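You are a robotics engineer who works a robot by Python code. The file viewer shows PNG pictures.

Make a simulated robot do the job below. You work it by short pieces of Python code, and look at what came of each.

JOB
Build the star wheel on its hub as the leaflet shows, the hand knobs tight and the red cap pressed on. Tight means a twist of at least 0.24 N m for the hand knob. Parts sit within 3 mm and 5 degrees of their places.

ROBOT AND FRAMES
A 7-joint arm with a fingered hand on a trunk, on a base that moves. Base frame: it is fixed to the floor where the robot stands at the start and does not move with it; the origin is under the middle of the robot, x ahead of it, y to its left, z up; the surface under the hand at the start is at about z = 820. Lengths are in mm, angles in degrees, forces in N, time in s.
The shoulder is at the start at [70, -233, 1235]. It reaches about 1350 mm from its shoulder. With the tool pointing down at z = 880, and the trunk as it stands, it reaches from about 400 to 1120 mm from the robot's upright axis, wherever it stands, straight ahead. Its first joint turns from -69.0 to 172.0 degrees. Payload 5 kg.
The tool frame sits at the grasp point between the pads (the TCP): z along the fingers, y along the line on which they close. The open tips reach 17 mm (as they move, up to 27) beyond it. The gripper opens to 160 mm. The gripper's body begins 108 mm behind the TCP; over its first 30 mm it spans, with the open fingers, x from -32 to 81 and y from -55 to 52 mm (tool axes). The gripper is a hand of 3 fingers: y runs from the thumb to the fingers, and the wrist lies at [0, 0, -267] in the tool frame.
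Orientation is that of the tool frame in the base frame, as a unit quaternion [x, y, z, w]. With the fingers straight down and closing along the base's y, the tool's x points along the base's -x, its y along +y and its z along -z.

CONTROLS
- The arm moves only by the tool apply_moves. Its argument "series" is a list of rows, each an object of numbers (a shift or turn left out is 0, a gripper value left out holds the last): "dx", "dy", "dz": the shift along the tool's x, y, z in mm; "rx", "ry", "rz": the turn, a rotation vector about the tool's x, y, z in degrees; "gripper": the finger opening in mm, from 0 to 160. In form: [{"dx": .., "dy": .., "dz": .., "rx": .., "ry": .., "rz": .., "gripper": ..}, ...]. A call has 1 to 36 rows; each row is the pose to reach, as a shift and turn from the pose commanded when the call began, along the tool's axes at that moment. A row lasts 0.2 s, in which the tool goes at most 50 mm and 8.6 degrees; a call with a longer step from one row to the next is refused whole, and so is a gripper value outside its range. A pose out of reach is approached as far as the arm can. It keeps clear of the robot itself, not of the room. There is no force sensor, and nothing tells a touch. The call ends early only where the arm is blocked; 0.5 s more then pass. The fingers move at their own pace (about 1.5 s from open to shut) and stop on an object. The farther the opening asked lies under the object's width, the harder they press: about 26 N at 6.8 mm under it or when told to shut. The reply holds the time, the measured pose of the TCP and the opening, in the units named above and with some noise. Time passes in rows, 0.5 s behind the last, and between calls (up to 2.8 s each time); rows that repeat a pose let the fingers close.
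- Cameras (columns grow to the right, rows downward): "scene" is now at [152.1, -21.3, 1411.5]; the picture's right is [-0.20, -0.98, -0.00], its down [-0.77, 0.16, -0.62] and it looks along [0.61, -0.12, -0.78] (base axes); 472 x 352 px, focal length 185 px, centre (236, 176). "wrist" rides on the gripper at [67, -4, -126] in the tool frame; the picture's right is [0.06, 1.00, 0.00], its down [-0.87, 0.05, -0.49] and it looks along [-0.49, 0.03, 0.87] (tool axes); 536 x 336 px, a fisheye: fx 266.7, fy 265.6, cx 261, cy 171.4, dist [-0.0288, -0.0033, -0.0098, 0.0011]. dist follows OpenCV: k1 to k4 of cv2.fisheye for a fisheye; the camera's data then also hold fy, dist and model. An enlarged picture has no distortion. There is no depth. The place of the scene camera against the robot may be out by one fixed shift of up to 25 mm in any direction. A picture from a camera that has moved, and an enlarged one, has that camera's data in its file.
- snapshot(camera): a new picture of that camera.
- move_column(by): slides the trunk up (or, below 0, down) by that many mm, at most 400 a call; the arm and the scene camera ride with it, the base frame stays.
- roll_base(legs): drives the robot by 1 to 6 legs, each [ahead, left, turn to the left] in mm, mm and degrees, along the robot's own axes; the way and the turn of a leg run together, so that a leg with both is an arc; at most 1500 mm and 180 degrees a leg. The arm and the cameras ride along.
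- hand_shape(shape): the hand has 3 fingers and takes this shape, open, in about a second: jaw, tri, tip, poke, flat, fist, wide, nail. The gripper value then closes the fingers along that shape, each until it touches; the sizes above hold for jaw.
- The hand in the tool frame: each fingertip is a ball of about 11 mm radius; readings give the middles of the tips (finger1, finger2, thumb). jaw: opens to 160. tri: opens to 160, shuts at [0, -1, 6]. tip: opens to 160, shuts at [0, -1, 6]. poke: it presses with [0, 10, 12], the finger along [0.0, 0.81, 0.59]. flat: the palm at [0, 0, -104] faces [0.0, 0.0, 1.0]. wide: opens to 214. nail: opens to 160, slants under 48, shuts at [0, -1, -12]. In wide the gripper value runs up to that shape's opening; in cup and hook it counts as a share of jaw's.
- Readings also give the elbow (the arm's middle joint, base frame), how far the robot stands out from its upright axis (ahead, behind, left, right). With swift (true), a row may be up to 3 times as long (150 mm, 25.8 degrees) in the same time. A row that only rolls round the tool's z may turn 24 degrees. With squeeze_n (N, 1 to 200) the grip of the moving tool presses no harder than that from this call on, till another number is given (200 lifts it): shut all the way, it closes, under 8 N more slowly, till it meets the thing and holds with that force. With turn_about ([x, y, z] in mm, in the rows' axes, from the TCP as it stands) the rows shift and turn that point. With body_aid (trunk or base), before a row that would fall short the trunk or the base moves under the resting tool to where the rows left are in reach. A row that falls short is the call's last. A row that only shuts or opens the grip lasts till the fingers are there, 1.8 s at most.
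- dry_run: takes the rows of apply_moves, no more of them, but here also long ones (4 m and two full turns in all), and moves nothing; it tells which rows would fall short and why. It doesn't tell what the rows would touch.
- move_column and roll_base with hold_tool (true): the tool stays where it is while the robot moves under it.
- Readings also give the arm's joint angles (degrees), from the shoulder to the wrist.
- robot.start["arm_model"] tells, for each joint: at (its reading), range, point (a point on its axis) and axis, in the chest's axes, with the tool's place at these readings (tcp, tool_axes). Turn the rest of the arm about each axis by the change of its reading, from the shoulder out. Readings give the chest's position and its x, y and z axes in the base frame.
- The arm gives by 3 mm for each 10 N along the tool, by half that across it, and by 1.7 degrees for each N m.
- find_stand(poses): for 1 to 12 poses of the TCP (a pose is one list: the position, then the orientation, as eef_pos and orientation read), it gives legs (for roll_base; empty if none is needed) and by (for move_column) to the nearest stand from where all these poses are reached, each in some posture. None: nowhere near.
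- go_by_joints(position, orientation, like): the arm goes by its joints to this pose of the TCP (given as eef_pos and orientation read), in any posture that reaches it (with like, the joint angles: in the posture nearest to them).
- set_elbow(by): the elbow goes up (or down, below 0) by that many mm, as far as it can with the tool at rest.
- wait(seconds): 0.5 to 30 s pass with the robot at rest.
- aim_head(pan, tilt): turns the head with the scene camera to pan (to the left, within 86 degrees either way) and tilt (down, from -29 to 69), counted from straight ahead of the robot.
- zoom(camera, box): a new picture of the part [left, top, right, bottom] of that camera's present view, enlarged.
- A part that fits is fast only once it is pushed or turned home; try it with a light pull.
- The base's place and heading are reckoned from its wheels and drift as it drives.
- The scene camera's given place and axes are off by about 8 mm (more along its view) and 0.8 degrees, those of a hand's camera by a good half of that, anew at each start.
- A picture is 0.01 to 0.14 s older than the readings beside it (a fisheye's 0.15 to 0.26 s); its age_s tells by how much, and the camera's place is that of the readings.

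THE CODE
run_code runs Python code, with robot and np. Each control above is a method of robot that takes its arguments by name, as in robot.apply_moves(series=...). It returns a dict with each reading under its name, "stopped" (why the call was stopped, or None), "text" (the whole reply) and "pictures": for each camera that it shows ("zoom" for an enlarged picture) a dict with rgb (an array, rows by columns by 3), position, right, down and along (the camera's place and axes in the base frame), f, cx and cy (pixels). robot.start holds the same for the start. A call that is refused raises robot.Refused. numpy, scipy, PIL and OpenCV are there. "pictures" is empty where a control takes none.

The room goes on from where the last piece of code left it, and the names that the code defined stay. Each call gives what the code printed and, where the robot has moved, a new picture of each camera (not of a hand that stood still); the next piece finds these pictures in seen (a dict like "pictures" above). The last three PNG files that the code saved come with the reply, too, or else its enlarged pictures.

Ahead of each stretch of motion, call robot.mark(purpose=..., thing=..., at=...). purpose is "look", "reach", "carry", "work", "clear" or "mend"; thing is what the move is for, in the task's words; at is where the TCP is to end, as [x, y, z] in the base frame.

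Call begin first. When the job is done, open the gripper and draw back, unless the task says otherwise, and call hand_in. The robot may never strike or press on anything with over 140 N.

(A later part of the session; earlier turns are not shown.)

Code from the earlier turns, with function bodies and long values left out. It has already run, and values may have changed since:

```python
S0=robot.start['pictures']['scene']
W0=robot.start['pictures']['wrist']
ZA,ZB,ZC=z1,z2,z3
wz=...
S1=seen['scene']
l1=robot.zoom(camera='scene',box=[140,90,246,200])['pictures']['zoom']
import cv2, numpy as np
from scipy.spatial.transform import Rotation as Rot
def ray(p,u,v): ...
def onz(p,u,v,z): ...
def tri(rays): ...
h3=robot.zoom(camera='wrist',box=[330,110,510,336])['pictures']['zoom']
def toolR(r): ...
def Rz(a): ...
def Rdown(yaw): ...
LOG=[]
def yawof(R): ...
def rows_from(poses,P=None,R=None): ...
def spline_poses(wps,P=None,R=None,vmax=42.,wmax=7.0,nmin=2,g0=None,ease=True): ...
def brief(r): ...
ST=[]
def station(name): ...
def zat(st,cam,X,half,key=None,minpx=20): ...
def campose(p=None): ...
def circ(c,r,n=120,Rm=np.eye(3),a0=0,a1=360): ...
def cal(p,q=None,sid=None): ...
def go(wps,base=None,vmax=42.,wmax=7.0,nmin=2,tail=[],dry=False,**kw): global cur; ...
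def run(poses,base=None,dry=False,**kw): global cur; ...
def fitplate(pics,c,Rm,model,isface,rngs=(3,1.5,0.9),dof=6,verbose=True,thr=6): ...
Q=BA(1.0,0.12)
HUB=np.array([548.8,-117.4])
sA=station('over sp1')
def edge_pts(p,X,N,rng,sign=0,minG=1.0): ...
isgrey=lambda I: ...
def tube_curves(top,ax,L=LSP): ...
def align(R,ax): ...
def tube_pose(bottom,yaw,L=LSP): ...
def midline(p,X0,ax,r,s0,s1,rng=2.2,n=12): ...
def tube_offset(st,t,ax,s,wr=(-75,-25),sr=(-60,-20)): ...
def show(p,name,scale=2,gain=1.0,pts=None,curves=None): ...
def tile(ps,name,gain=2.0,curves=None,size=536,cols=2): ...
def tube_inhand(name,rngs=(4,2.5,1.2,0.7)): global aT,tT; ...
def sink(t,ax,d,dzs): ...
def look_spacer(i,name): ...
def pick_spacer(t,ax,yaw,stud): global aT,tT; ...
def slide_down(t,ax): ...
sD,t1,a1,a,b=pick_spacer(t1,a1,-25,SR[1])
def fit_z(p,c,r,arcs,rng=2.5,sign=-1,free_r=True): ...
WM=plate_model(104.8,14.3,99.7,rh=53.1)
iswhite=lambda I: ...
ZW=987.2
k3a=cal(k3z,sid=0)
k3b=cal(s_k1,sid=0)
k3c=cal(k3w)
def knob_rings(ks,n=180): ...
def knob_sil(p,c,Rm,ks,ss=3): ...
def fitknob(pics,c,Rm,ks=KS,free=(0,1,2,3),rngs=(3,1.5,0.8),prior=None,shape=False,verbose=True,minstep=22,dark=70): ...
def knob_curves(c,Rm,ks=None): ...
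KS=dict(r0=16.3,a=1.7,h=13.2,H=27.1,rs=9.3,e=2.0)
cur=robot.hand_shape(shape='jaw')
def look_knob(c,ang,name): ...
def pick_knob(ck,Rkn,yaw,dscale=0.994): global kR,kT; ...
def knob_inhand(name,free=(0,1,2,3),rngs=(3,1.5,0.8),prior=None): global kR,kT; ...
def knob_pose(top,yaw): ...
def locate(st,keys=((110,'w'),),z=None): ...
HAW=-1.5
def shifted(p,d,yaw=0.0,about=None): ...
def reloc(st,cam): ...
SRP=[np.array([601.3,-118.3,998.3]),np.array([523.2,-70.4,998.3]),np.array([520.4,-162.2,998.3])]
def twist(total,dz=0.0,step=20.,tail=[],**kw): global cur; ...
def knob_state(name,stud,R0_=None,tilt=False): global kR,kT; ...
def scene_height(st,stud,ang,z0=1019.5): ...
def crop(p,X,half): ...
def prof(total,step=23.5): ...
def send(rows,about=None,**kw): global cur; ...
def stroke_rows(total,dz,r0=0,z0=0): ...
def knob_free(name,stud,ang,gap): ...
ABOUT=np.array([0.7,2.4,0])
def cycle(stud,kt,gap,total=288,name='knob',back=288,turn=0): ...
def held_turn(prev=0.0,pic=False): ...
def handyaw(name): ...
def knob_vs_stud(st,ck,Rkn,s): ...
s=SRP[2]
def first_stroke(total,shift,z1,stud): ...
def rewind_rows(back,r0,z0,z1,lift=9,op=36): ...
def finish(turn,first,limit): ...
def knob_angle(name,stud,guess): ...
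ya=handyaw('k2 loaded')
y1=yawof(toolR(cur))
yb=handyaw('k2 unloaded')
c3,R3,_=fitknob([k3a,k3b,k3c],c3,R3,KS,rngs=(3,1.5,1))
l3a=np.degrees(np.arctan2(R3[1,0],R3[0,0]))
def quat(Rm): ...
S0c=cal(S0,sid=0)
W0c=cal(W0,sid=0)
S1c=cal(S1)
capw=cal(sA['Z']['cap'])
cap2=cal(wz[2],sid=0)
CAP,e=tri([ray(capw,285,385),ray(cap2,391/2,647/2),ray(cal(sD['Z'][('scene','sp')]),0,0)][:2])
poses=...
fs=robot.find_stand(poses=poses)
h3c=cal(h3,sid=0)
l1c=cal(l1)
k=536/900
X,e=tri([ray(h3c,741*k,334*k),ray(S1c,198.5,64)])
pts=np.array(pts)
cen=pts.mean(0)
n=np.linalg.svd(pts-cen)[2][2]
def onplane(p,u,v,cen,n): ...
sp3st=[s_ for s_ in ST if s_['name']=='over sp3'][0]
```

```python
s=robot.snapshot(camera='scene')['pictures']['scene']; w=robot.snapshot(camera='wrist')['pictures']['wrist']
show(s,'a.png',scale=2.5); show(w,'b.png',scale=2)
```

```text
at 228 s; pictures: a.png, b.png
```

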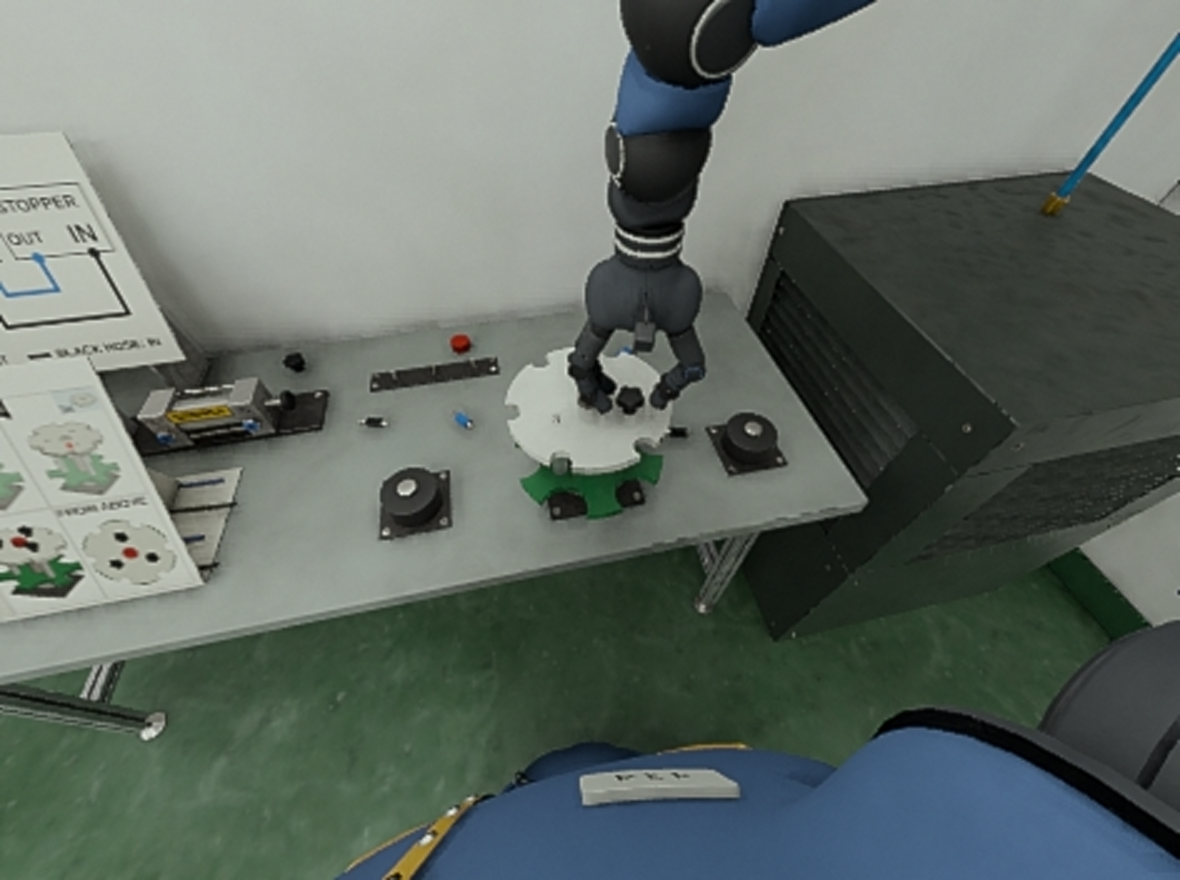

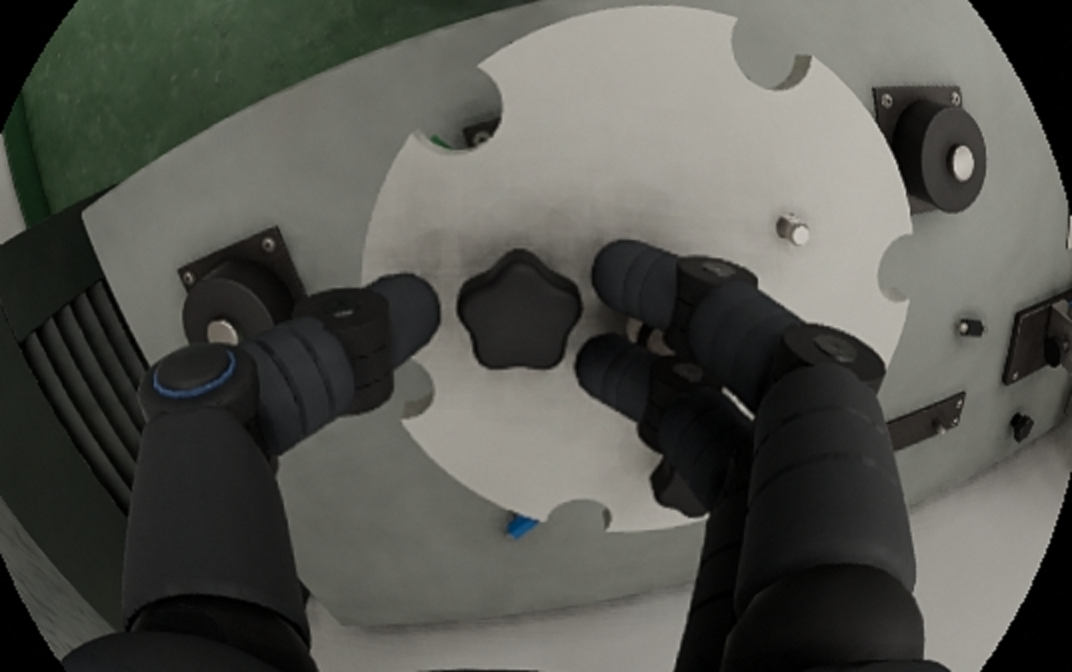

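```python
P,R=campose(); print(P,yawof(R))
robot.mark(purpose='clear',thing='second hand knob',at=[610,-110,1072])
go([(P+[0,0,38],R,None),(P+[20,12,55],Rdown(-10),52),(np.array([610,-110,1072.]),Rdown(22),52)],base=(P,R))
robot.mark(purpose='reach',thing='third hand knob',at=[905,350,881])
cur=robot.roll_base(legs=[[0,150,0]]); LOG.append(cur); brief(cur); print(cur['text'])
```

```text
[ 520.2  -166.28 1014.09] -20.648434624237453
t 230.4 pos [609.6, -109.7, 1071.8] yaw 22.01 zax [  -0.47    0.32 -100.  ] g 53.0 tips [[15.3, 36.8, 6.4], [-15.7, 35.9, 6.2], [-0.4, -38.2, 3.9]] 
   j [135.2, 29.7, -121.7, 124.2, -62.8, 28.1, 68.2] chest [3.9, -3.2, 1235.8] xy [-0.2, 2.1, -0.1] stopped None
   !! ["joints allow a turn about the tool's z of: [100.0, -240.0]"]
   campose [ 609.99 -109.15 1070.73] yaw 22.05 err to goal [-0.01  0.85 -1.27] [-0.05  0.23  0.05]
t 231.9 pos [611.6, 38.8, 1070.7] yaw 21.90 zax [  -0.31    0.55 -100.  ] g 53.0 tips [[15.3, 36.8, 6.4], [-15.7, 35.9, 6.2], [-0.4, -38.2, 3.9]] 
   j [135.3, 30.0, -121.8, 124.3, -62.8, 28.0, 68.2] chest [5.7, 145.6, 1234.2] xy [2.9, 153.1, 0.3] stopped None
clock: 231.9
eef_pos: [611.6, 38.8, 1070.7]
orientation: [-0.19, 0.982, 0.003, -0.001]
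gripper_width: 53.0
shape: jaw
fingertips: [[15.3, 36.8, 6.4], [-15.7, 35.9, 6.2], [-0.4, -38.2, 3.9]]
joint angles: [135.3, 30.0, -121.8, 124.3, -62.8, 28.0, 68.2]
elbow: [437.2, -332.9, 1577.4]
trunk travel left (down, up): [-625.0, 315.0]
robot x, y, heading: [2.9, 153.1, 0.3]
stands out: [662.0, 280.0, 280.0, 588.0]
chest position: [5.7, 145.6, 1234.2]
chest axes: [[1.0, -0.0001, -0.0039], [0.0001, 1.0, 0.005], [0.0039, -0.005, 1.0]]
head pan, tilt: [-13.9, 51.0]
at 232 s; pictures: scene, wrist
```

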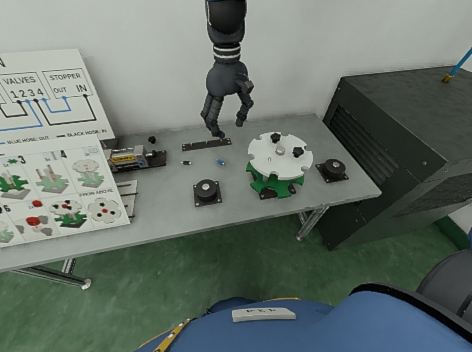

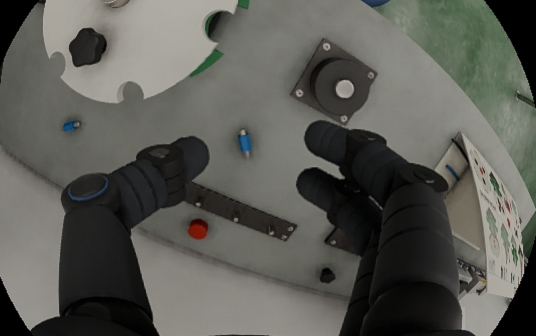

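```python
st=station('after base'); stAB=st
ps=cal(zat(st,'scene',[*HUB,ZW],100,'plate'))
c,Rm,_=fitplate([ps],[*HUB,ZW],Rz(HAW),WM,iswhite,rngs=(6,3,1.5,0.9),dof=3)
pw=cal(zat(st,'wrist',[*HUB,ZW],130,'plate'))
cw,Rmw,_=fitplate([pw],[*HUB,ZW],Rz(HAW),WM,iswhite,rngs=(6,3,1.5,0.9),dof=4)
cap0=np.array([897.8,52.3,840.])
a=cal(zat(st,'wrist',c3-[0,0,8],40,'k3')); b=cal(zat(st,'scene',c3-[0,0,8],40,'k3',minpx=29))
e=cal(zat(st,'wrist',cap0-[0,0,8],40,'cap')); r=cal(zat(st,'wrist',[830,104,828],130,'rack'))
X=Q['X']
tile([ps,pw,a,b,e,r],'a.png',gain=1.4,curves=[[c+WM[0]@Rm.T],[cw+WM[0]@Rmw.T],knob_curves(c3,Rz(-31.7)),knob_curves(c3,Rz(-31.7)),[circ(cap0,17.3),circ([*cap0[:2],822.8],17.3)],[circ(X[k],4) for k in('scr1','scr2','scr3','scr4')]],size=520,cols=3)
```

```text
cam in tool [  68.02   -3.8  -126.87] rot diff [ 0.03 -0.01 -0.08]
  fit c [ 548.74 -116.89  987.2 ] yaw -2.07 tilt(deg) [0. 0.] n [285] med res px 0.33
  fit c [ 549.04 -120.12  984.77] yaw -1.92 tilt(deg) [0. 0.] n [269] med res px 0.31
at 232 s; pictures: a.png
```

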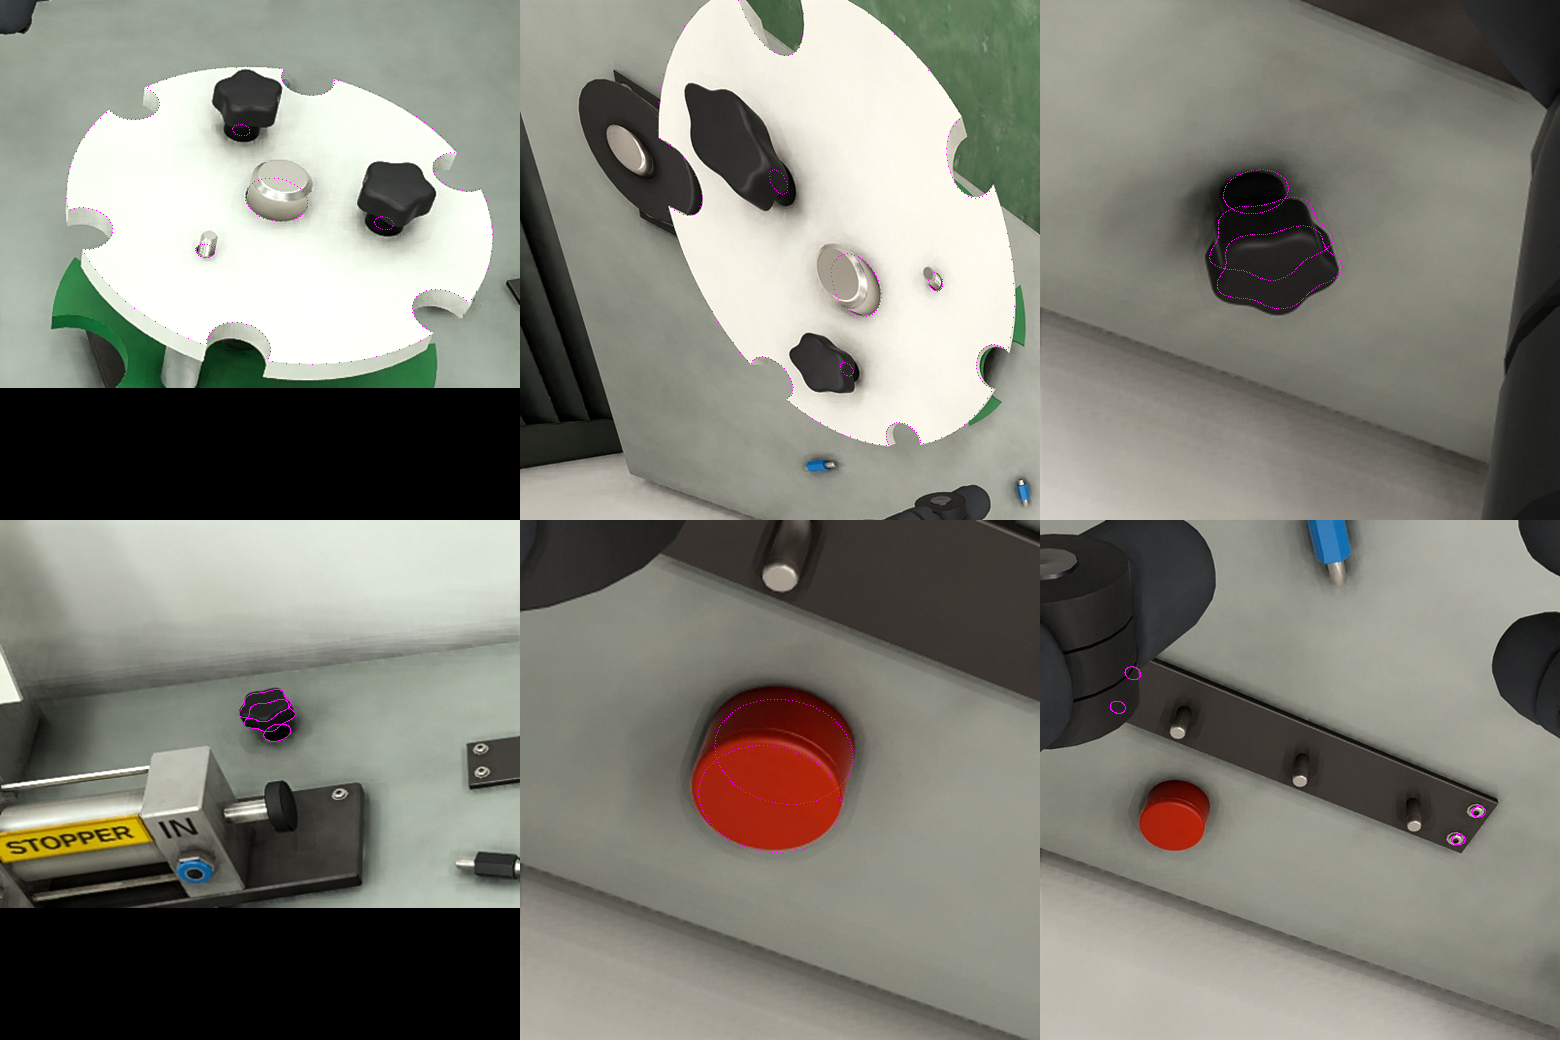

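```python
P,R=campose()
Rk=Rdown(22.3); hov=c3+[0,0,32]-1.2*Rk[:,1]
wps=[(np.array([790,235,1030.]),Rk,52),(np.array([890,338,945.]),Rk,52),(hov,Rk,52)]
poses=spline_poses(wps,P,R)
print(robot.dry_run(series=rows_from(poses,P,R))['text'])
```

```text
every row is in reach
fingertips at the last pose, as now bent (base frame): [[878.0, 380.0, 874.0], [906.0, 390.0, 874.0], [920.0, 316.0, 876.0]]
at 232 s; pictures: scene, wrist
```

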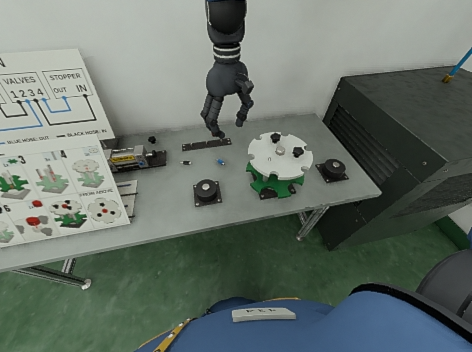

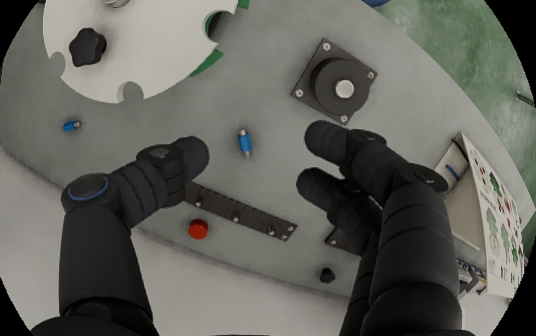

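```python
robot.mark(purpose='reach',thing='third hand knob',at=[905,350,849])
run(poses+[poses[-1]],(P,R))
ck,Rkn=look_knob(c3,-31.7,'knob3 hover')
```

```text
t 235.1 pos [905.6, 352.0, 881.4] yaw 22.49 zax [   0.08   -0.39 -100.  ] g 53.0 tips [[15.3, 36.8, 6.4], [-15.7, 35.9, 6.2], [-0.4, -38.2, 3.9]] 
   j [106.2, -10.6, -125.7, 58.1, -64.1, 33.0, 48.9] chest [7.4, 151.3, 1234.5] xy [2.9, 152.7, 0.3] stopped None
   !! ["joints allow a turn about the tool's z of: [130.0, -240.0]"]
   campose [906.14 352.4  880.46] yaw 22.41 err to goal [ 0.7   3.3  -0.86] [-0.29 -0.1   0.11]
cam in tool [  66.41   -3.56 -125.04] rot diff [ 0.09 -0.03  0.07]
  knob top [903.17 352.51 848.29] lobe -31.9 tilt [0. 0.] n [115] res 0.19 {}
at 235 s; pictures: scene, wrist, a.png
```

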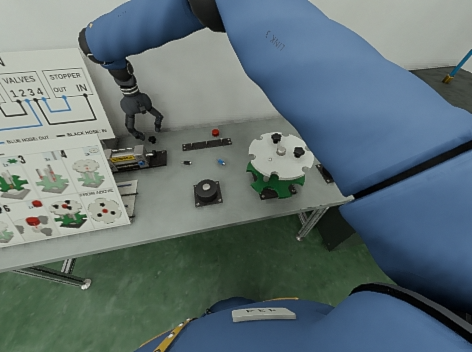

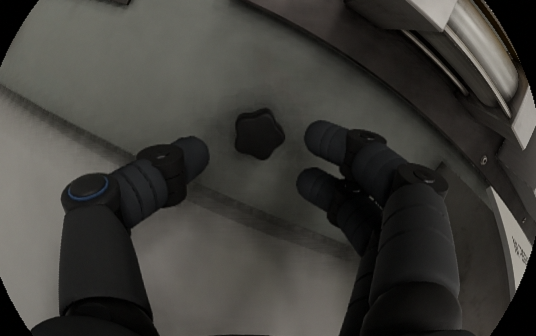

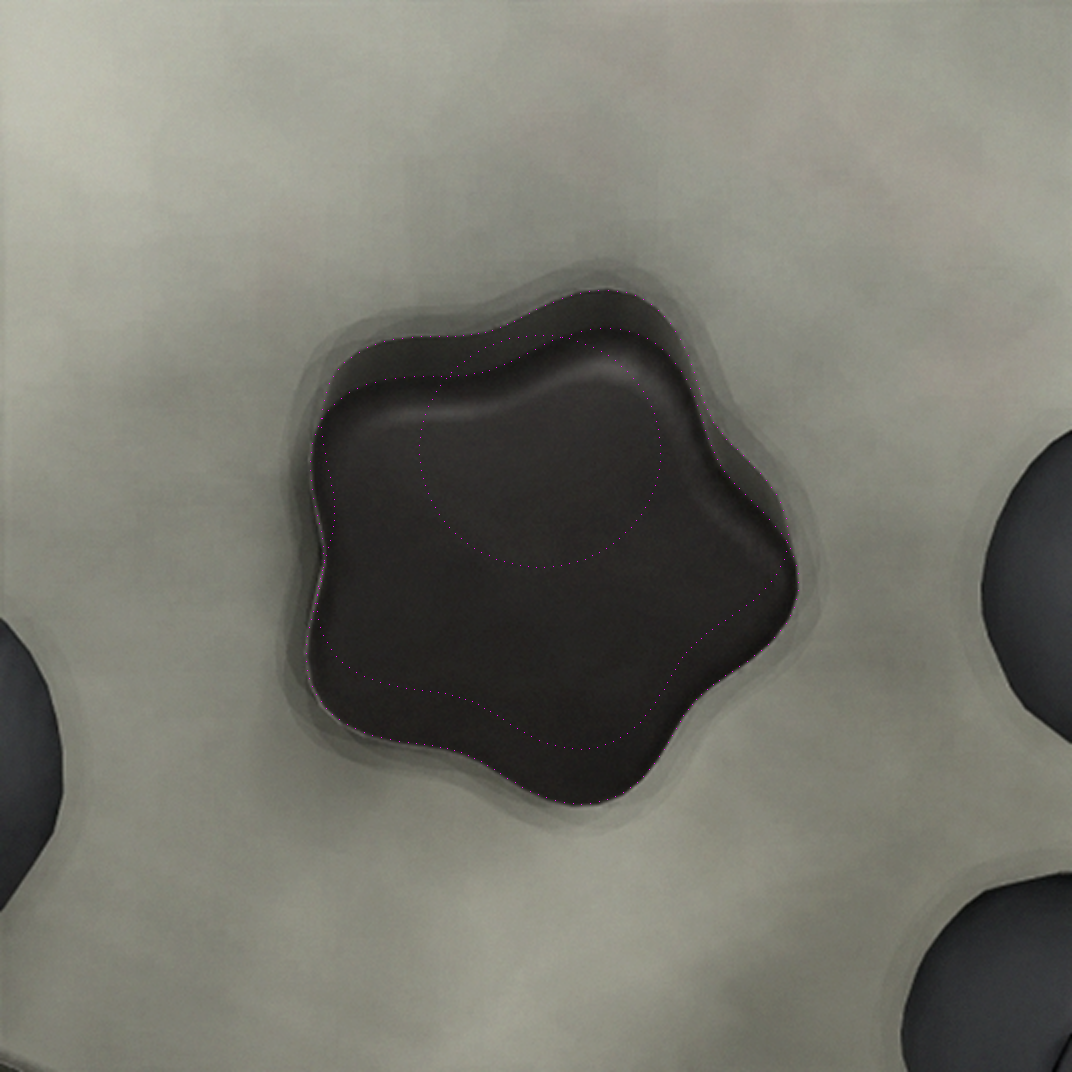

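```python
z=ST[-1]['Z'][('wrist','k')]
print(campose(z)[0],campose()[0],campose()[0])
pick_knob(ck,Rkn,22.3,dscale=0.988)
_=knob_inhand('knob3 held')
```

```text
[906.14 352.4  880.46] [906.14 352.4  880.46] [906.14 352.4  880.46]
t 238.2 pos [903.2, 349.8, 848.9] yaw 22.01 zax [   0.12    0.43 -100.  ] g 26.2 tips [[15.3, 19.1, 6.5], [-15.2, 22.8, 5.3], [0.4, -28.6, 4.9]] 
   j [104.0, -9.8, -125.3, 58.8, -62.9, 30.6, 49.9] chest [7.4, 151.3, 1234.5] xy [2.9, 152.7, 0.3] stopped None
   !! ["joints allow a turn about the tool's z of: [130.0, -240.0]"]
   campose [902.62 350.05 849.12] yaw 22.03 err to goal [-0.29 -1.03 -0.31] [ 0.24 -0.1  -0.09]
cam in tool [  67.49   -3.52 -126.2 ] rot diff [ 0.02 -0.02 -0.01]
  knob top [903.25 350.25 848.27] lobe 110.7 tilt [-0.1  -0.24] n [79] res 0.16 {}
  in tool [-0.65 -0.05  0.85] turn in hand [-0.   -0.    1.37]
at 238 s; pictures: scene, wrist, a.png
```

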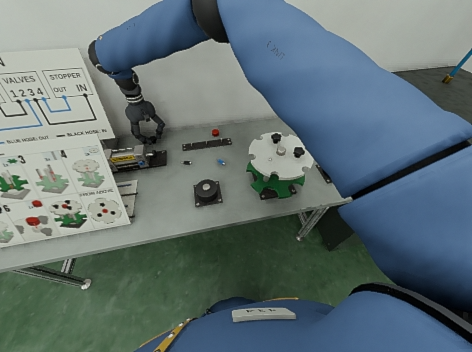

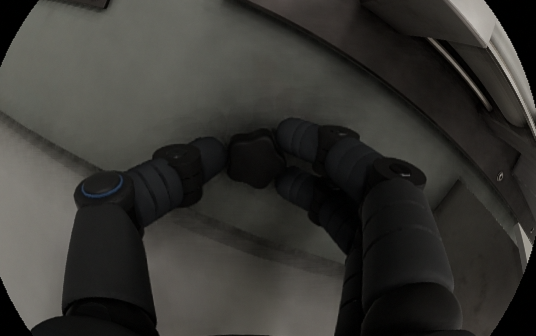

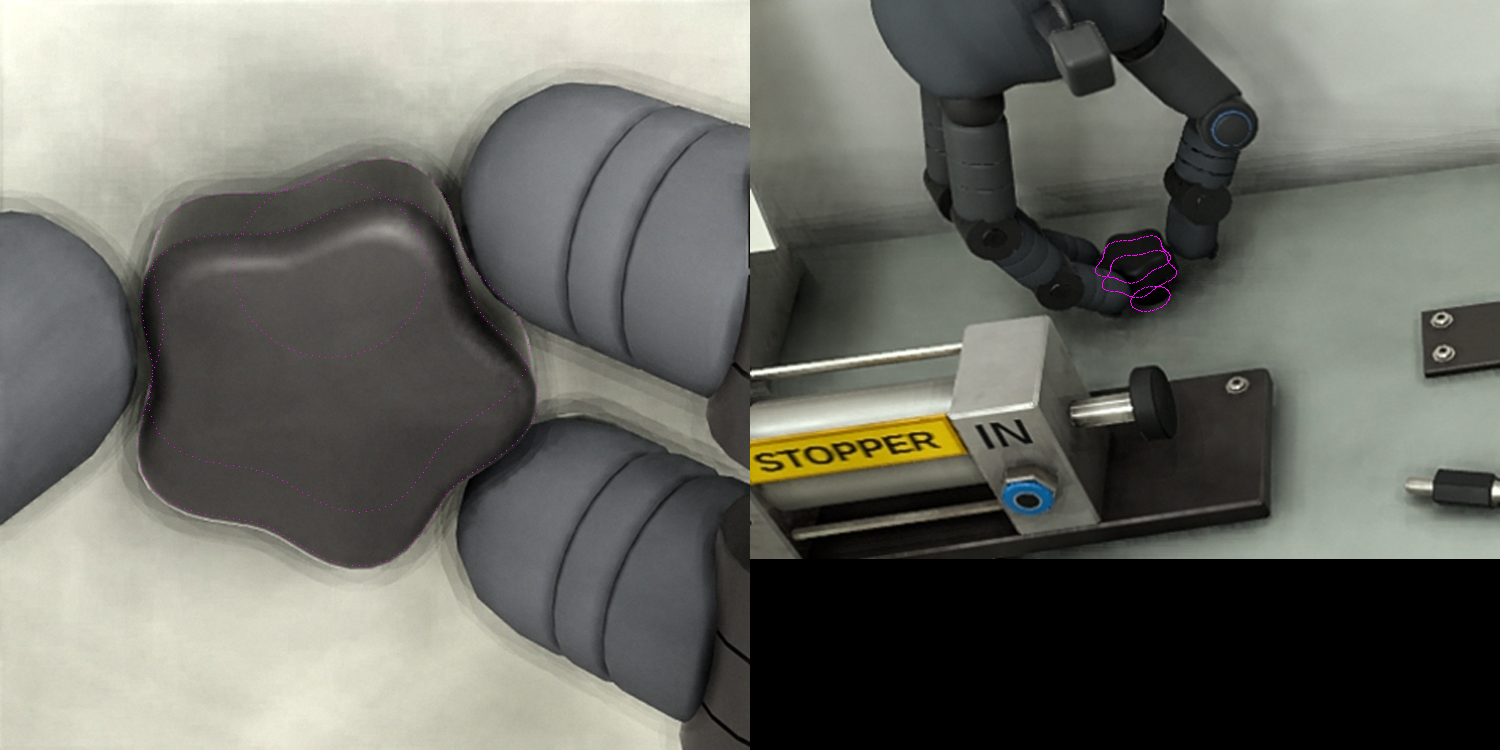

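```python
kT=np.array([0.0,1.5,-0.8])
s=SRP[1]; P,R=campose()
top=np.array([s[0]+0.2,s[1]-0.5,1030.])
wps=[(P+[0,0,45],R,None),(np.array([845,275,1015.]),Rdown(45),None),(np.array([690,80,1075.]),Rdown(110),None),knob_pose(top+[14,14,32],156),knob_pose(top,160)]
poses=spline_poses(wps,P,R); poses+=[poses[-1]]
print(len(poses),robot.dry_run(series=rows_from(poses,P,R))['text'])
robot.mark(purpose='carry',thing='third hand knob',at=[float(round(v)) for v in poses[-1][0]])
run(poses,(P,R))
st,ck,Rkn=knob_state('k3 over stud',s,tilt=True)
knob_vs_stud(st,ck,Rkn,s)
```

```text
25 every row is in reach
fingertips at the last pose, as now bent (base frame): [[532.0, -92.0, 1024.0], [502.0, -85.0, 1025.0], [534.0, -43.0, 1026.0]]
t 244.2 pos [524.4, -69.0, 1031.1] yaw -200.04 zax [  -0.23   -0.16 -100.  ] g 25.0 tips [[14.8, 18.9, 5.3], [-15.1, 21.3, 5.9], [-0.1, -25.8, 4.1]] 
   j [137.3, 43.7, -124.9, 138.0, -66.4, 22.0, -71.4] chest [3.3, 146.9, 1235.2] xy [2.9, 152.7, 0.3] stopped None
   !! ["joints allow a turn about the tool's z of: [240.0, -100.0]"]
   campose [ 523.15  -68.84 1032.14] yaw -199.93 err to goal [-0.76  0.65  2.94] [0.13 0.09 0.07]
cam in tool [  65.84   -3.35 -127.02] rot diff [ 0.22 -0.04 -0.11]
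  fit c [ 549.49 -115.06  987.37] yaw -1.79 tilt(deg) [0. 0.] n [194] med res px 0.12
  fit c [ 549.19 -115.08  987.2 ] yaw -2.01 tilt(deg) [0. 0.] n [209] med res px 0.21
  knob top [ 521.08  -71.43 1031.38] lobe -110.4 tilt [-0.77 -2.5 ] n [91, 85] res 0.22 {}
  age 0.176 TCP (plate frame) [ 522.23  -71.31 1031.97] knob in tool [-0.83  0.26  0.1 ] turn in hand -0.3 GAP to plate: wrist 17.57 both 17.08 off stud [-2.12 -1.03]
scene stud (array([ 0.46,  0.89, -0.  ]), np.float64(0.7808027697920776), np.float64(3.330651076609511))
bottom - stud [-1.75  0.16  6.01] top - stud [-2.12 -1.03 33.08]
at 244 s; pictures: scene, wrist, a.png
```

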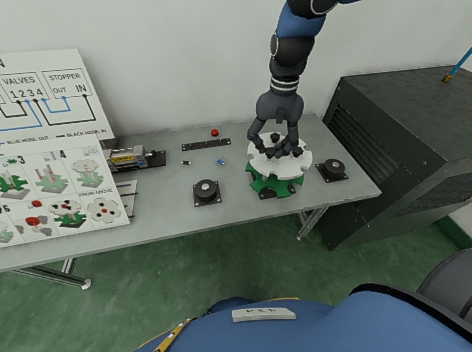

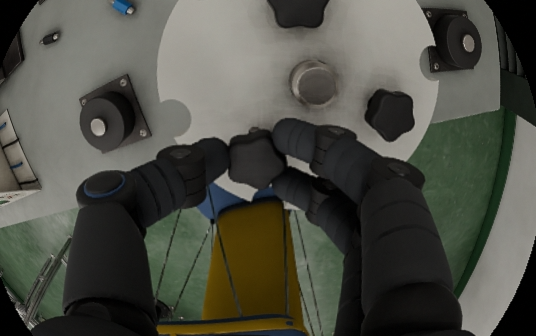

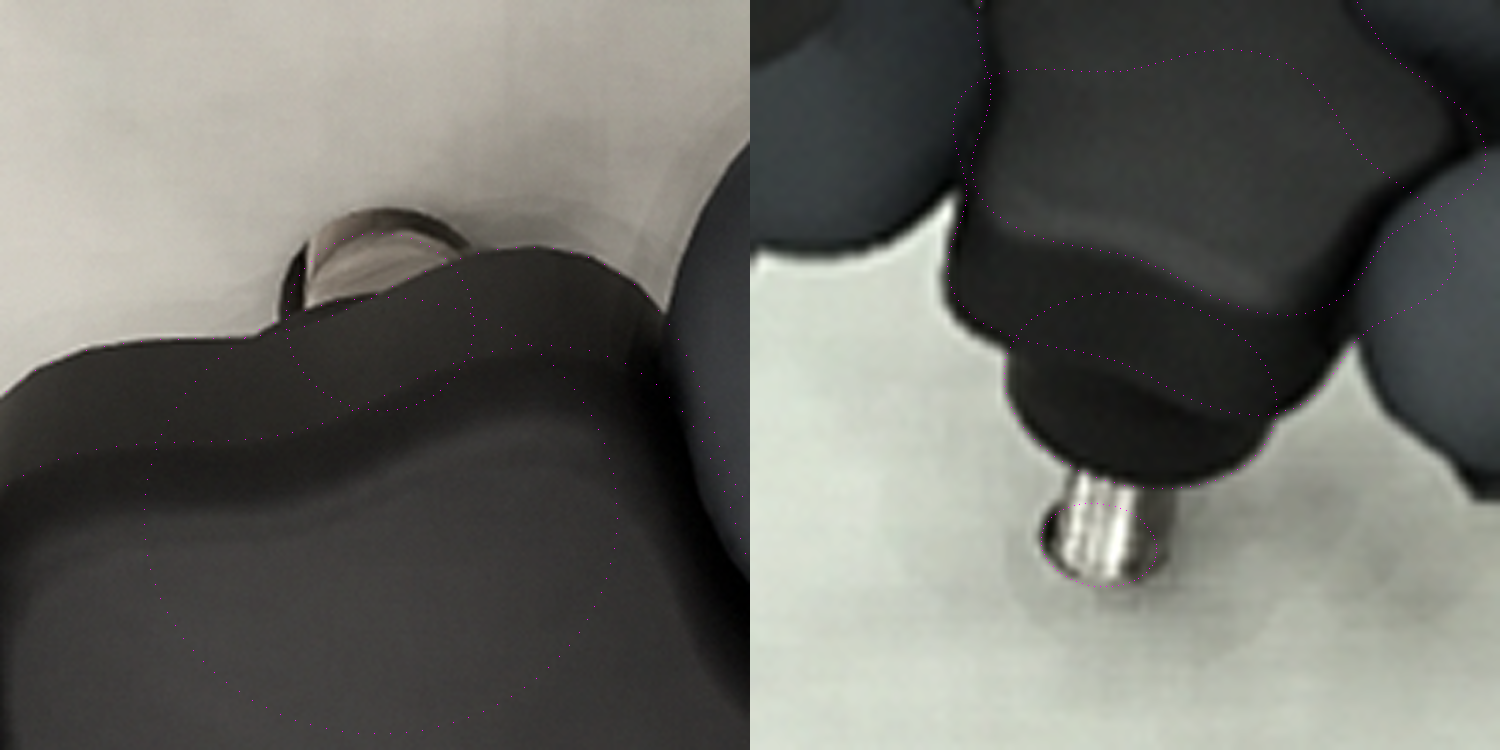

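```python
out=[]
for cam,dof in (('wrist',4),('scene',3)):
    p=cal(st['Z'][(cam,'plate')]); c,Rm,_=fitplate([p],[*HUB,ZW],Rz(HAW),WM,iswhite,dof=dof,verbose=False)
    out.append(shifted(cal(st['Z'][(cam,'k')]),np.array([*HUB,ZW])-c,HAW-np.degrees(np.arctan2(Rm[1,0],Rm[0,0]))))
a,b=out
c1,R1,_=fitknob([a,b],ck,Rz(-110.4),KS,free=(0,1,2,3),rngs=(1.5,0.8))
c2,R2,_=fitknob([a,b],c1,R1,KS,free=(0,1,2,3,4,5),rngs=(1.5,0.8,0.8))
c3_,R3,_=fitknob([a],c1,R1,KS,free=(0,1,2,3),rngs=(1.5,0.8))
sL=np.array([523.55,-70.9,998.3])
tile([a,crop(b,s+[0,0,18],85),a,crop(b,s+[0,0,18],85)],'a.png',gain=1.6,curves=[knob_curves(c1,R1)+[circ([*sL[:2],ZW],4.5,60)]]*2+[knob_curves(c2,R2)+[circ([*sL[:2],ZW],4.5,60)]]*2,size=750)
```

```text
knob top [ 521.17  -71.12 1031.43] lobe -109.4 tilt [0. 0.] n [95, 85] res 0.40 {}
  knob top [ 521.06  -71.39 1031.35] lobe -110.3 tilt [-0.83 -2.32] n [88, 84] res 0.27 {}
  knob top [ 521.36  -71.26 1031.89] lobe -109.3 tilt [0. 0.] n [92] res 0.15 {}
at 244 s; pictures: a.png
```

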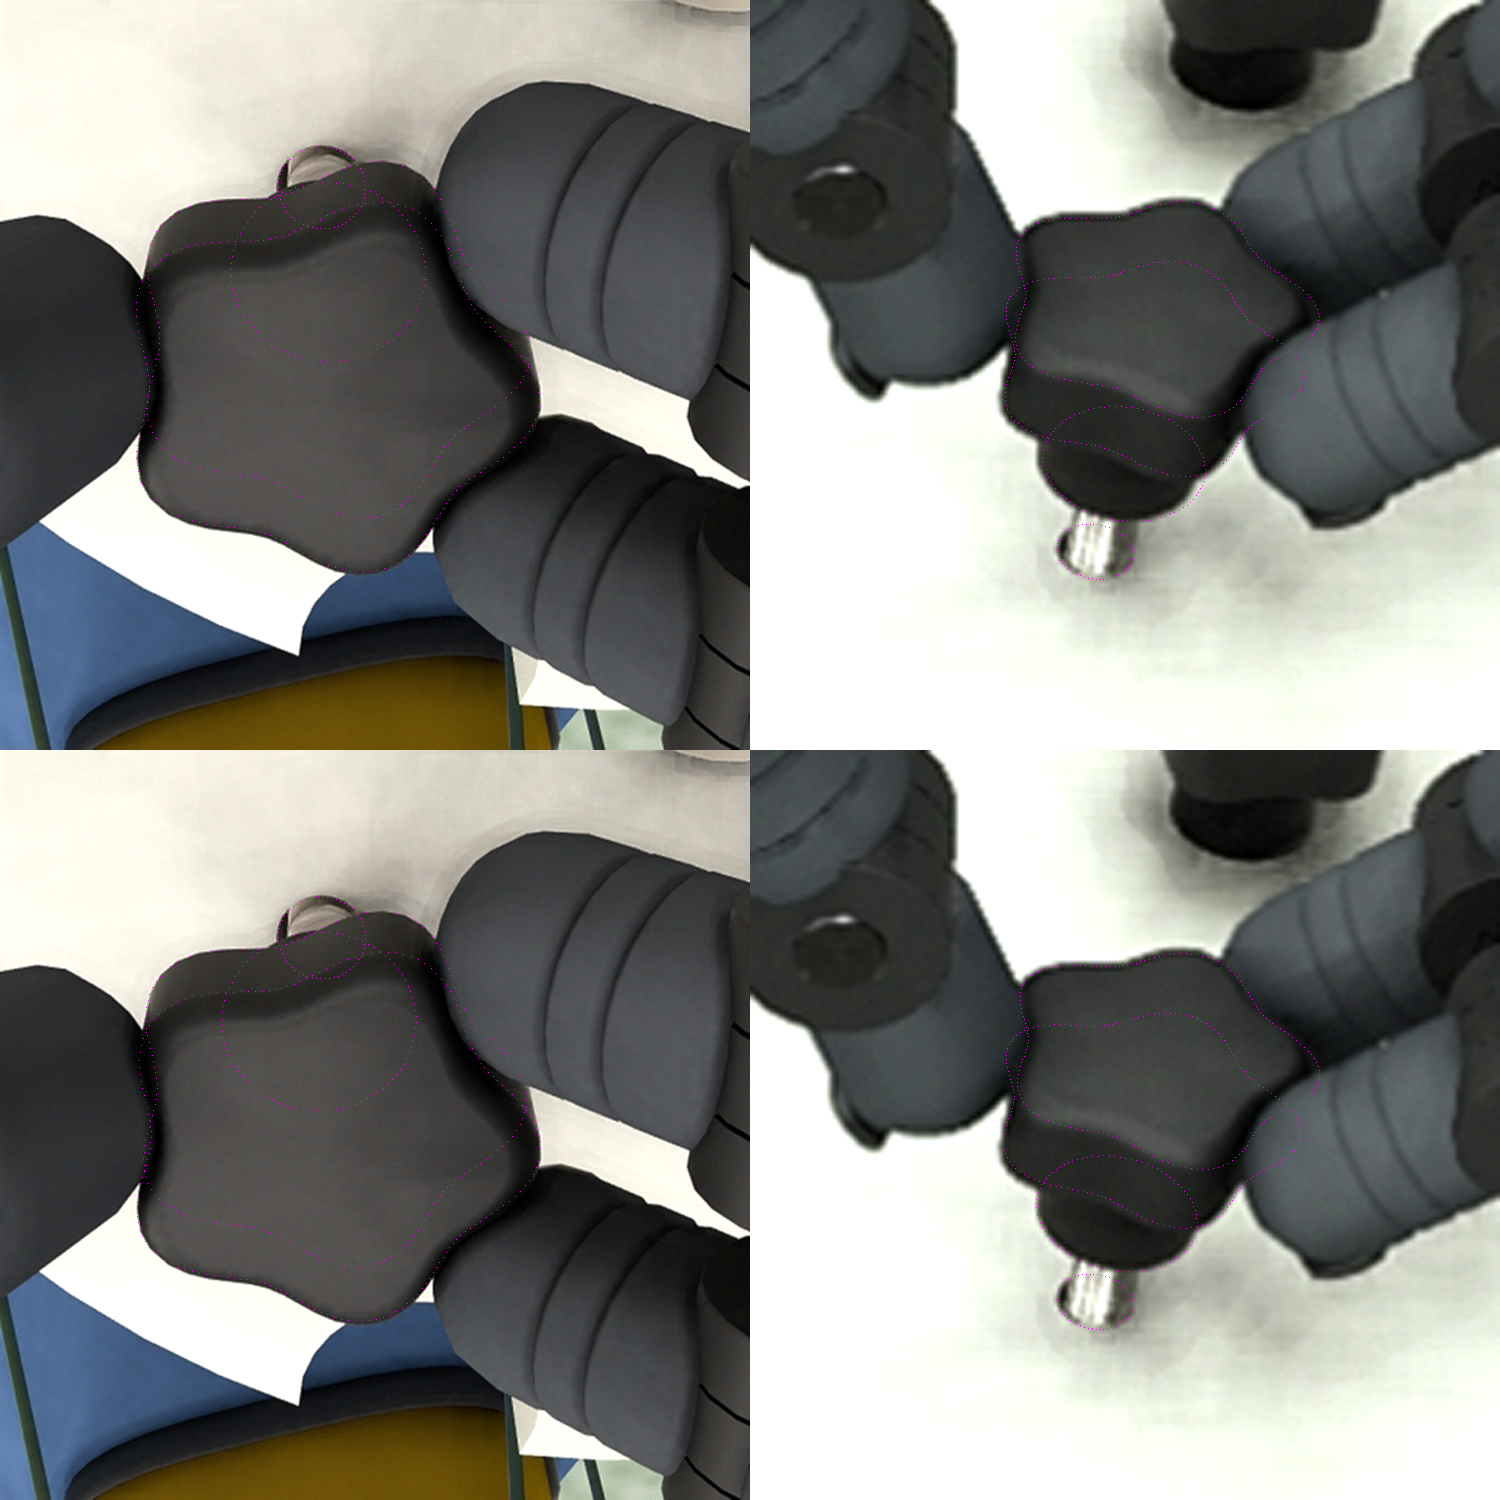

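```python
s=sL; P,R=campose(); d=np.array([2.1,-0.5,0])
robot.mark(purpose='carry',thing='third hand knob',at=[524,-69,1018])
run([(P+d*f+[0,0,-z_],R,None) for f,z_ in ((0.8,1.5),(1,4),(1,7),(1,10),(1,12.5),(1,13.1))],(P,R))
st,ck,Rkn=knob_state('k3 on stud',s,tilt=True)
_=scene_height(st,s,-110.)
print('bottom - stud',ck-KS['H']*Rkn[:,2]-s)
```

```text
t 245.8 pos [526.5, -69.7, 1019.3] yaw -200.04 zax [  -0.27   -0.36 -100.  ] g 24.4 tips [[14.8, 18.9, 5.3], [-14.9, 21.0, 5.0], [-0.1, -25.8, 4.1]] 
   j [136.5, 43.4, -125.9, 137.9, -65.6, 20.6, -71.5] chest [3.0, 146.9, 1235.3] xy [2.9, 152.7, 0.3] stopped None
   !! ["joints allow a turn about the tool's z of: [240.0, -100.0]"]
   campose [ 526.08  -68.85 1018.9 ] yaw -200.04 err to goal [ 0.83  0.49 -0.15] [-0.02  0.14 -0.11]
cam in tool [  66.72   -4.05 -125.4 ] rot diff [ 0.27 -0.18 -0.  ]
  fit c [ 549.64 -115.03  985.8 ] yaw -1.90 tilt(deg) [0. 0.] n [184] med res px 0.18
  fit c [ 549.24 -115.1   987.2 ] yaw -2.01 tilt(deg) [0. 0.] n [200] med res px 0.21
  knob top [ 523.88  -71.44 1019.66] lobe -109.3 tilt [ 2.79 -0.88] n [98, 86] res 0.33 {}
  age 0.174 TCP (plate frame) [ 524.92  -71.39 1020.3 ] knob in tool [-0.86  0.46 -0.28] turn in hand 0.1 GAP to plate: wrist 6.29 both 5.36 off stud [ 0.33 -0.54]
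  scene: gap 4.71  y off -0.66 lobe -109.8
bottom - stud [-0.99 -0.12 -5.71]
at 246 s; pictures: scene, wrist, a.png
```

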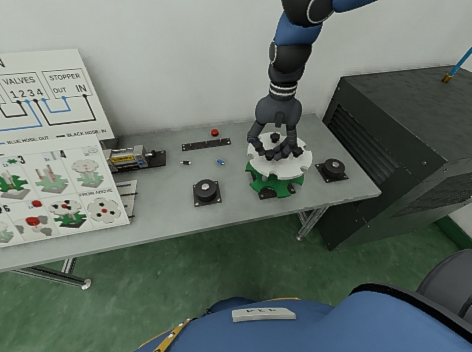

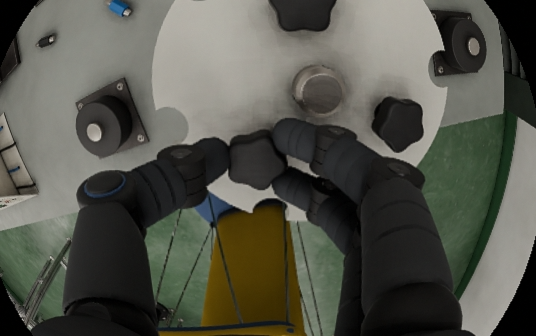

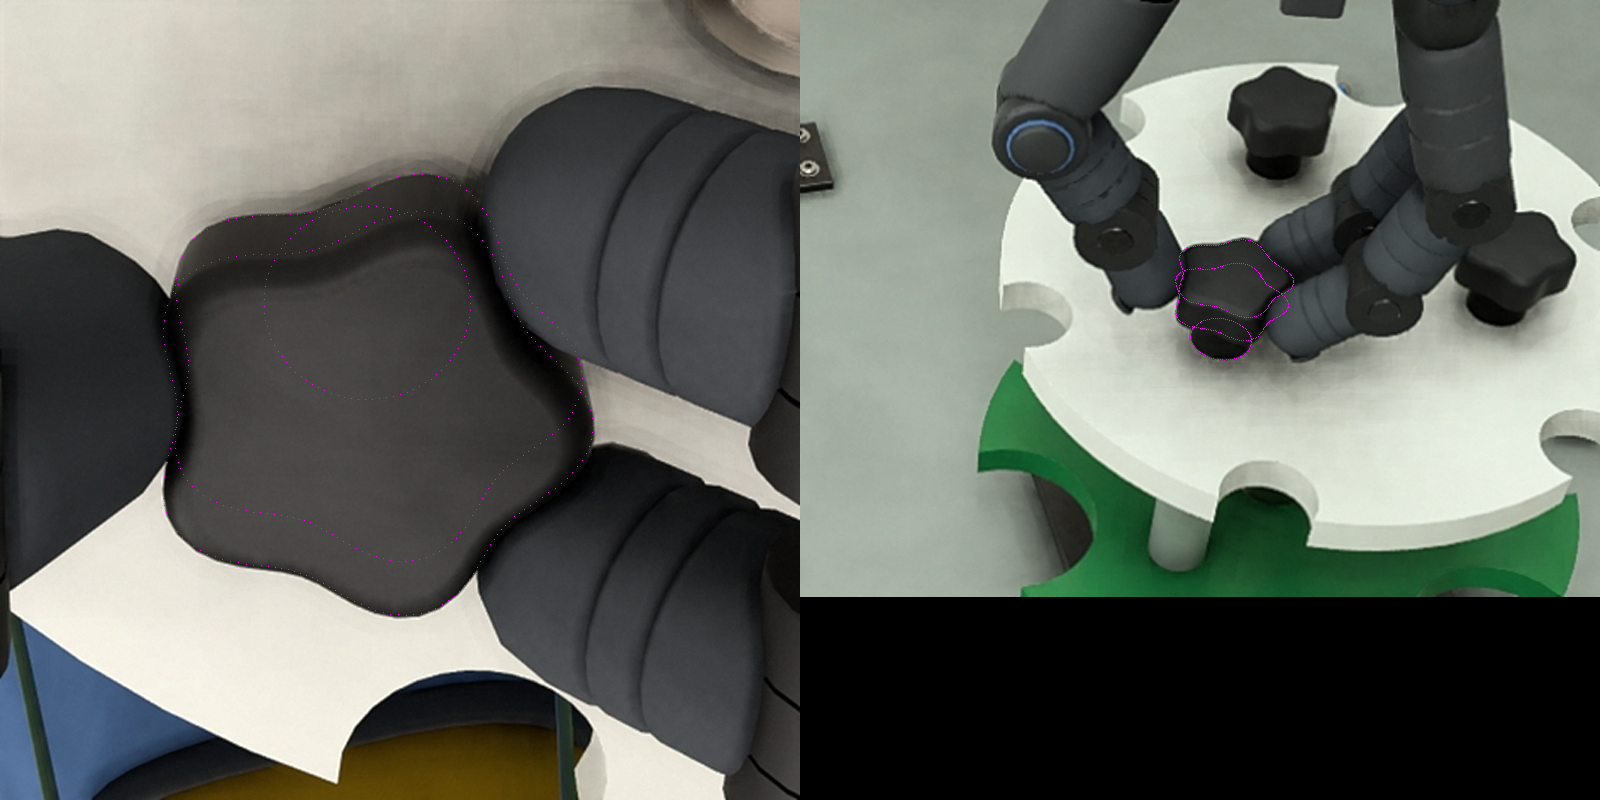

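```python
robot.mark(purpose='work',thing='third hand knob',at=[524,-69,1014])
P,R=campose(); d=R.T@np.array([-0.3,0.5,0]); total=228
rows=stroke_rows(total,0.6)+rewind_rows(288,total+1.5,0.6,0.0)
off=Rz(total+1.5-288)@np.r_[(kT-ABOUT)[:2],0]
for i,r_ in enumerate(rows):
    f=min(1,(i+1)/3); r_['dx']=d[0]*f; r_['dy']=d[1]*f
for r_ in rows[-2:]: r_['dx']+=off[0]; r_['dy']+=off[1]
send(rows,about=kT,squeeze_n=20)
kt,turn,gap=knob_free('k3 free',s,yawof(campose()[1])+90,4.6); tot3=228
```

```text
t 251.9 pos [524.3, -68.8, 1018.3] yaw -141.46 zax [  -0.12   -0.25 -100.  ] g 36.4 tips [[15.1, 28.9, 6.2], [-14.6, 28.6, 6.1], [0.4, -30.0, 4.5]] 
   j [136.9, 42.9, -126.4, 138.3, -65.0, 20.5, -129.4] chest [3.5, 146.8, 1235.1] xy [2.9, 152.7, 0.3] stopped None
   !! ["joints allow a turn about the tool's z of: [300.0, -40.0]"]
cam in tool [  66.09   -6.02 -125.38] rot diff [ 0.14 -0.18  0.01]
  fit c [ 548.43 -115.39  984.93] yaw -1.29 tilt(deg) [0. 0.] n [176] med res px 0.18
  knob top [ 523.78  -70.82 1019.09] lobe -49.7 tilt [0. 0.] n [138] res 0.11 {}
  scene: gap 4.04  y off -0.45 lobe -49.8
  wrist gap 4.79 off stud [0.23 0.08] knob in tool [0.42 1.74 1.05] turn in hand -1.9 hand yaw -141.7
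at 252 s; pictures: scene, wrist, a.png
```

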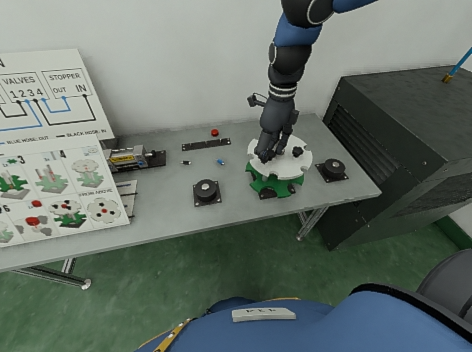

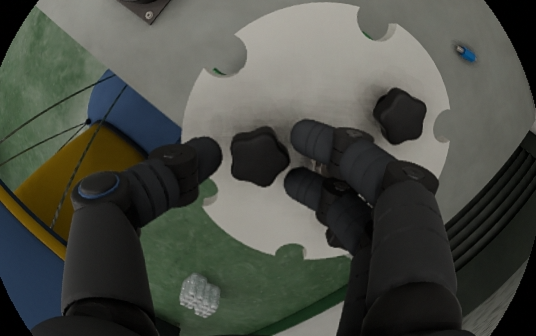

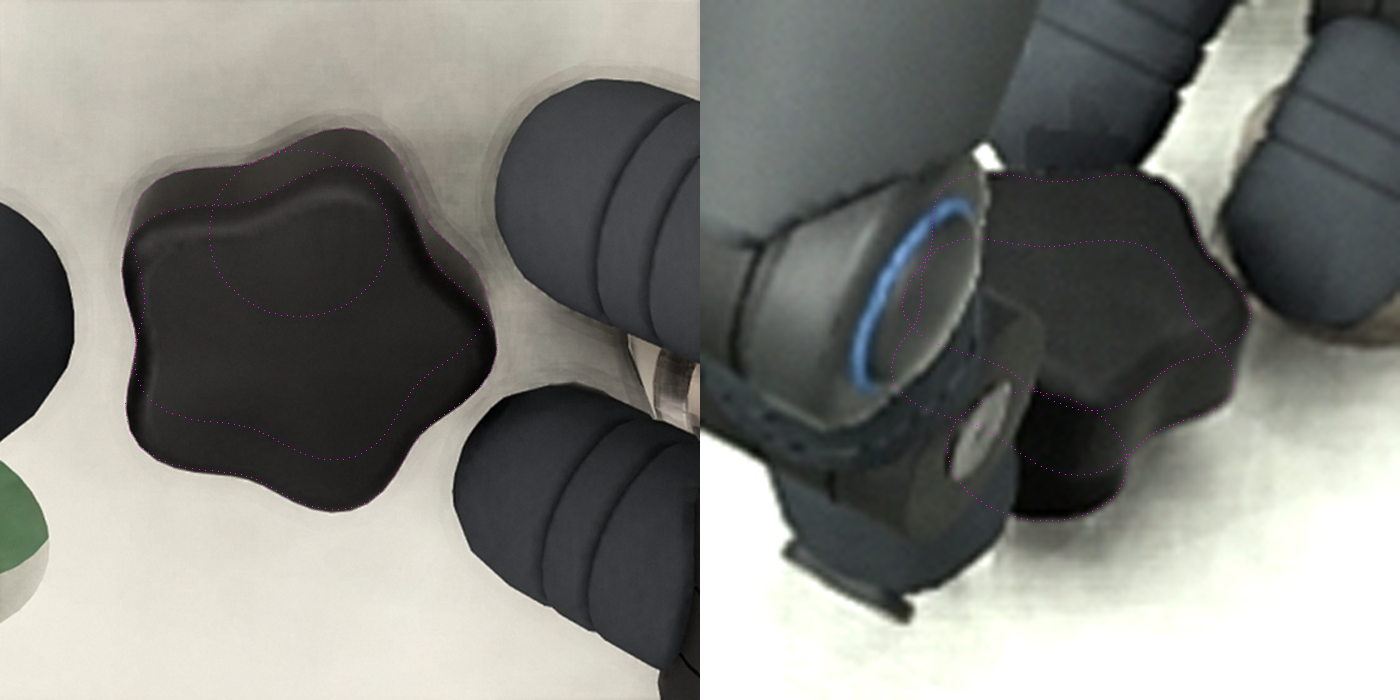

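```python
for i in range(2):
    kt,turn,gap=cycle(s,kt,gap,name='k3 c%d'%i,total=288,back=289.7); tot3+=288
    if abs(turn)>8: break
print(tot3)
```

```text
t 260.4 pos [523.0, -66.6, 1015.1] yaw -139.76 zax [  -0.31   -0.33 -100.  ] g 36.4 tips [[14.5, 28.6, 5.5], [-14.6, 28.6, 6.1], [0.4, -30.0, 4.5]] 
   j [136.8, 43.0, -126.7, 138.5, -64.7, 20.2, -131.1] chest [3.4, 146.8, 1235.0] xy [2.9, 152.7, 0.3] stopped None
   !! ["joints allow a turn about the tool's z of: [300.0, -40.0]"]
cam in tool [  65.15   -3.28 -125.99] rot diff [0.08 0.05 0.02]
  fit c [ 548.66 -115.98  986.87] yaw -2.12 tilt(deg) [0. 0.] n [175] med res px 0.16
  knob top [ 523.52  -70.82 1018.09] lobe -47.6 tilt [0. 0.] n [135] res 0.12 {}
  scene: gap 3.07  y off -0.49 lobe -47.7
  wrist gap 3.79 off stud [-0.03  0.08] knob in tool [ 0.78  1.97 -2.73] turn in hand -1.5 hand yaw -139.2
t 268.7 pos [522.2, -68.3, 1015.6] yaw -138.27 zax [  -0.75   -0.29 -100.  ] g 35.2 tips [[15.5, 27.6, 7.6], [-14.6, 28.6, 6.1], [0.4, -30.0, 4.5]] 
   j [135.8, 43.3, -125.4, 138.3, -65.7, 20.3, -132.7] chest [3.4, 146.7, 1235.3] xy [2.9, 152.7, 0.3] stopped None
   !! ["joints allow a turn about the tool's z of: [300.0, -40.0]"]
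cam in tool [  67.22   -4.82 -126.39] rot diff [0.08 0.05 0.04]
  fit c [ 548.64 -116.57  988.27] yaw -2.16 tilt(deg) [0. 0.] n [175] med res px 0.14
  knob top [ 523.55  -70.8  1017.24] lobe -43.9 tilt [0. 0.] n [123] res 0.13 {}
  scene: gap 1.99  y off -0.39 lobe -44.1
  wrist gap 2.94 off stud [-0.   0.1] knob in tool [ 0.03  3.22 -2.4 ] turn in hand -3.8 hand yaw -137.6
804
at 269 s; pictures: scene, wrist, a.png
```

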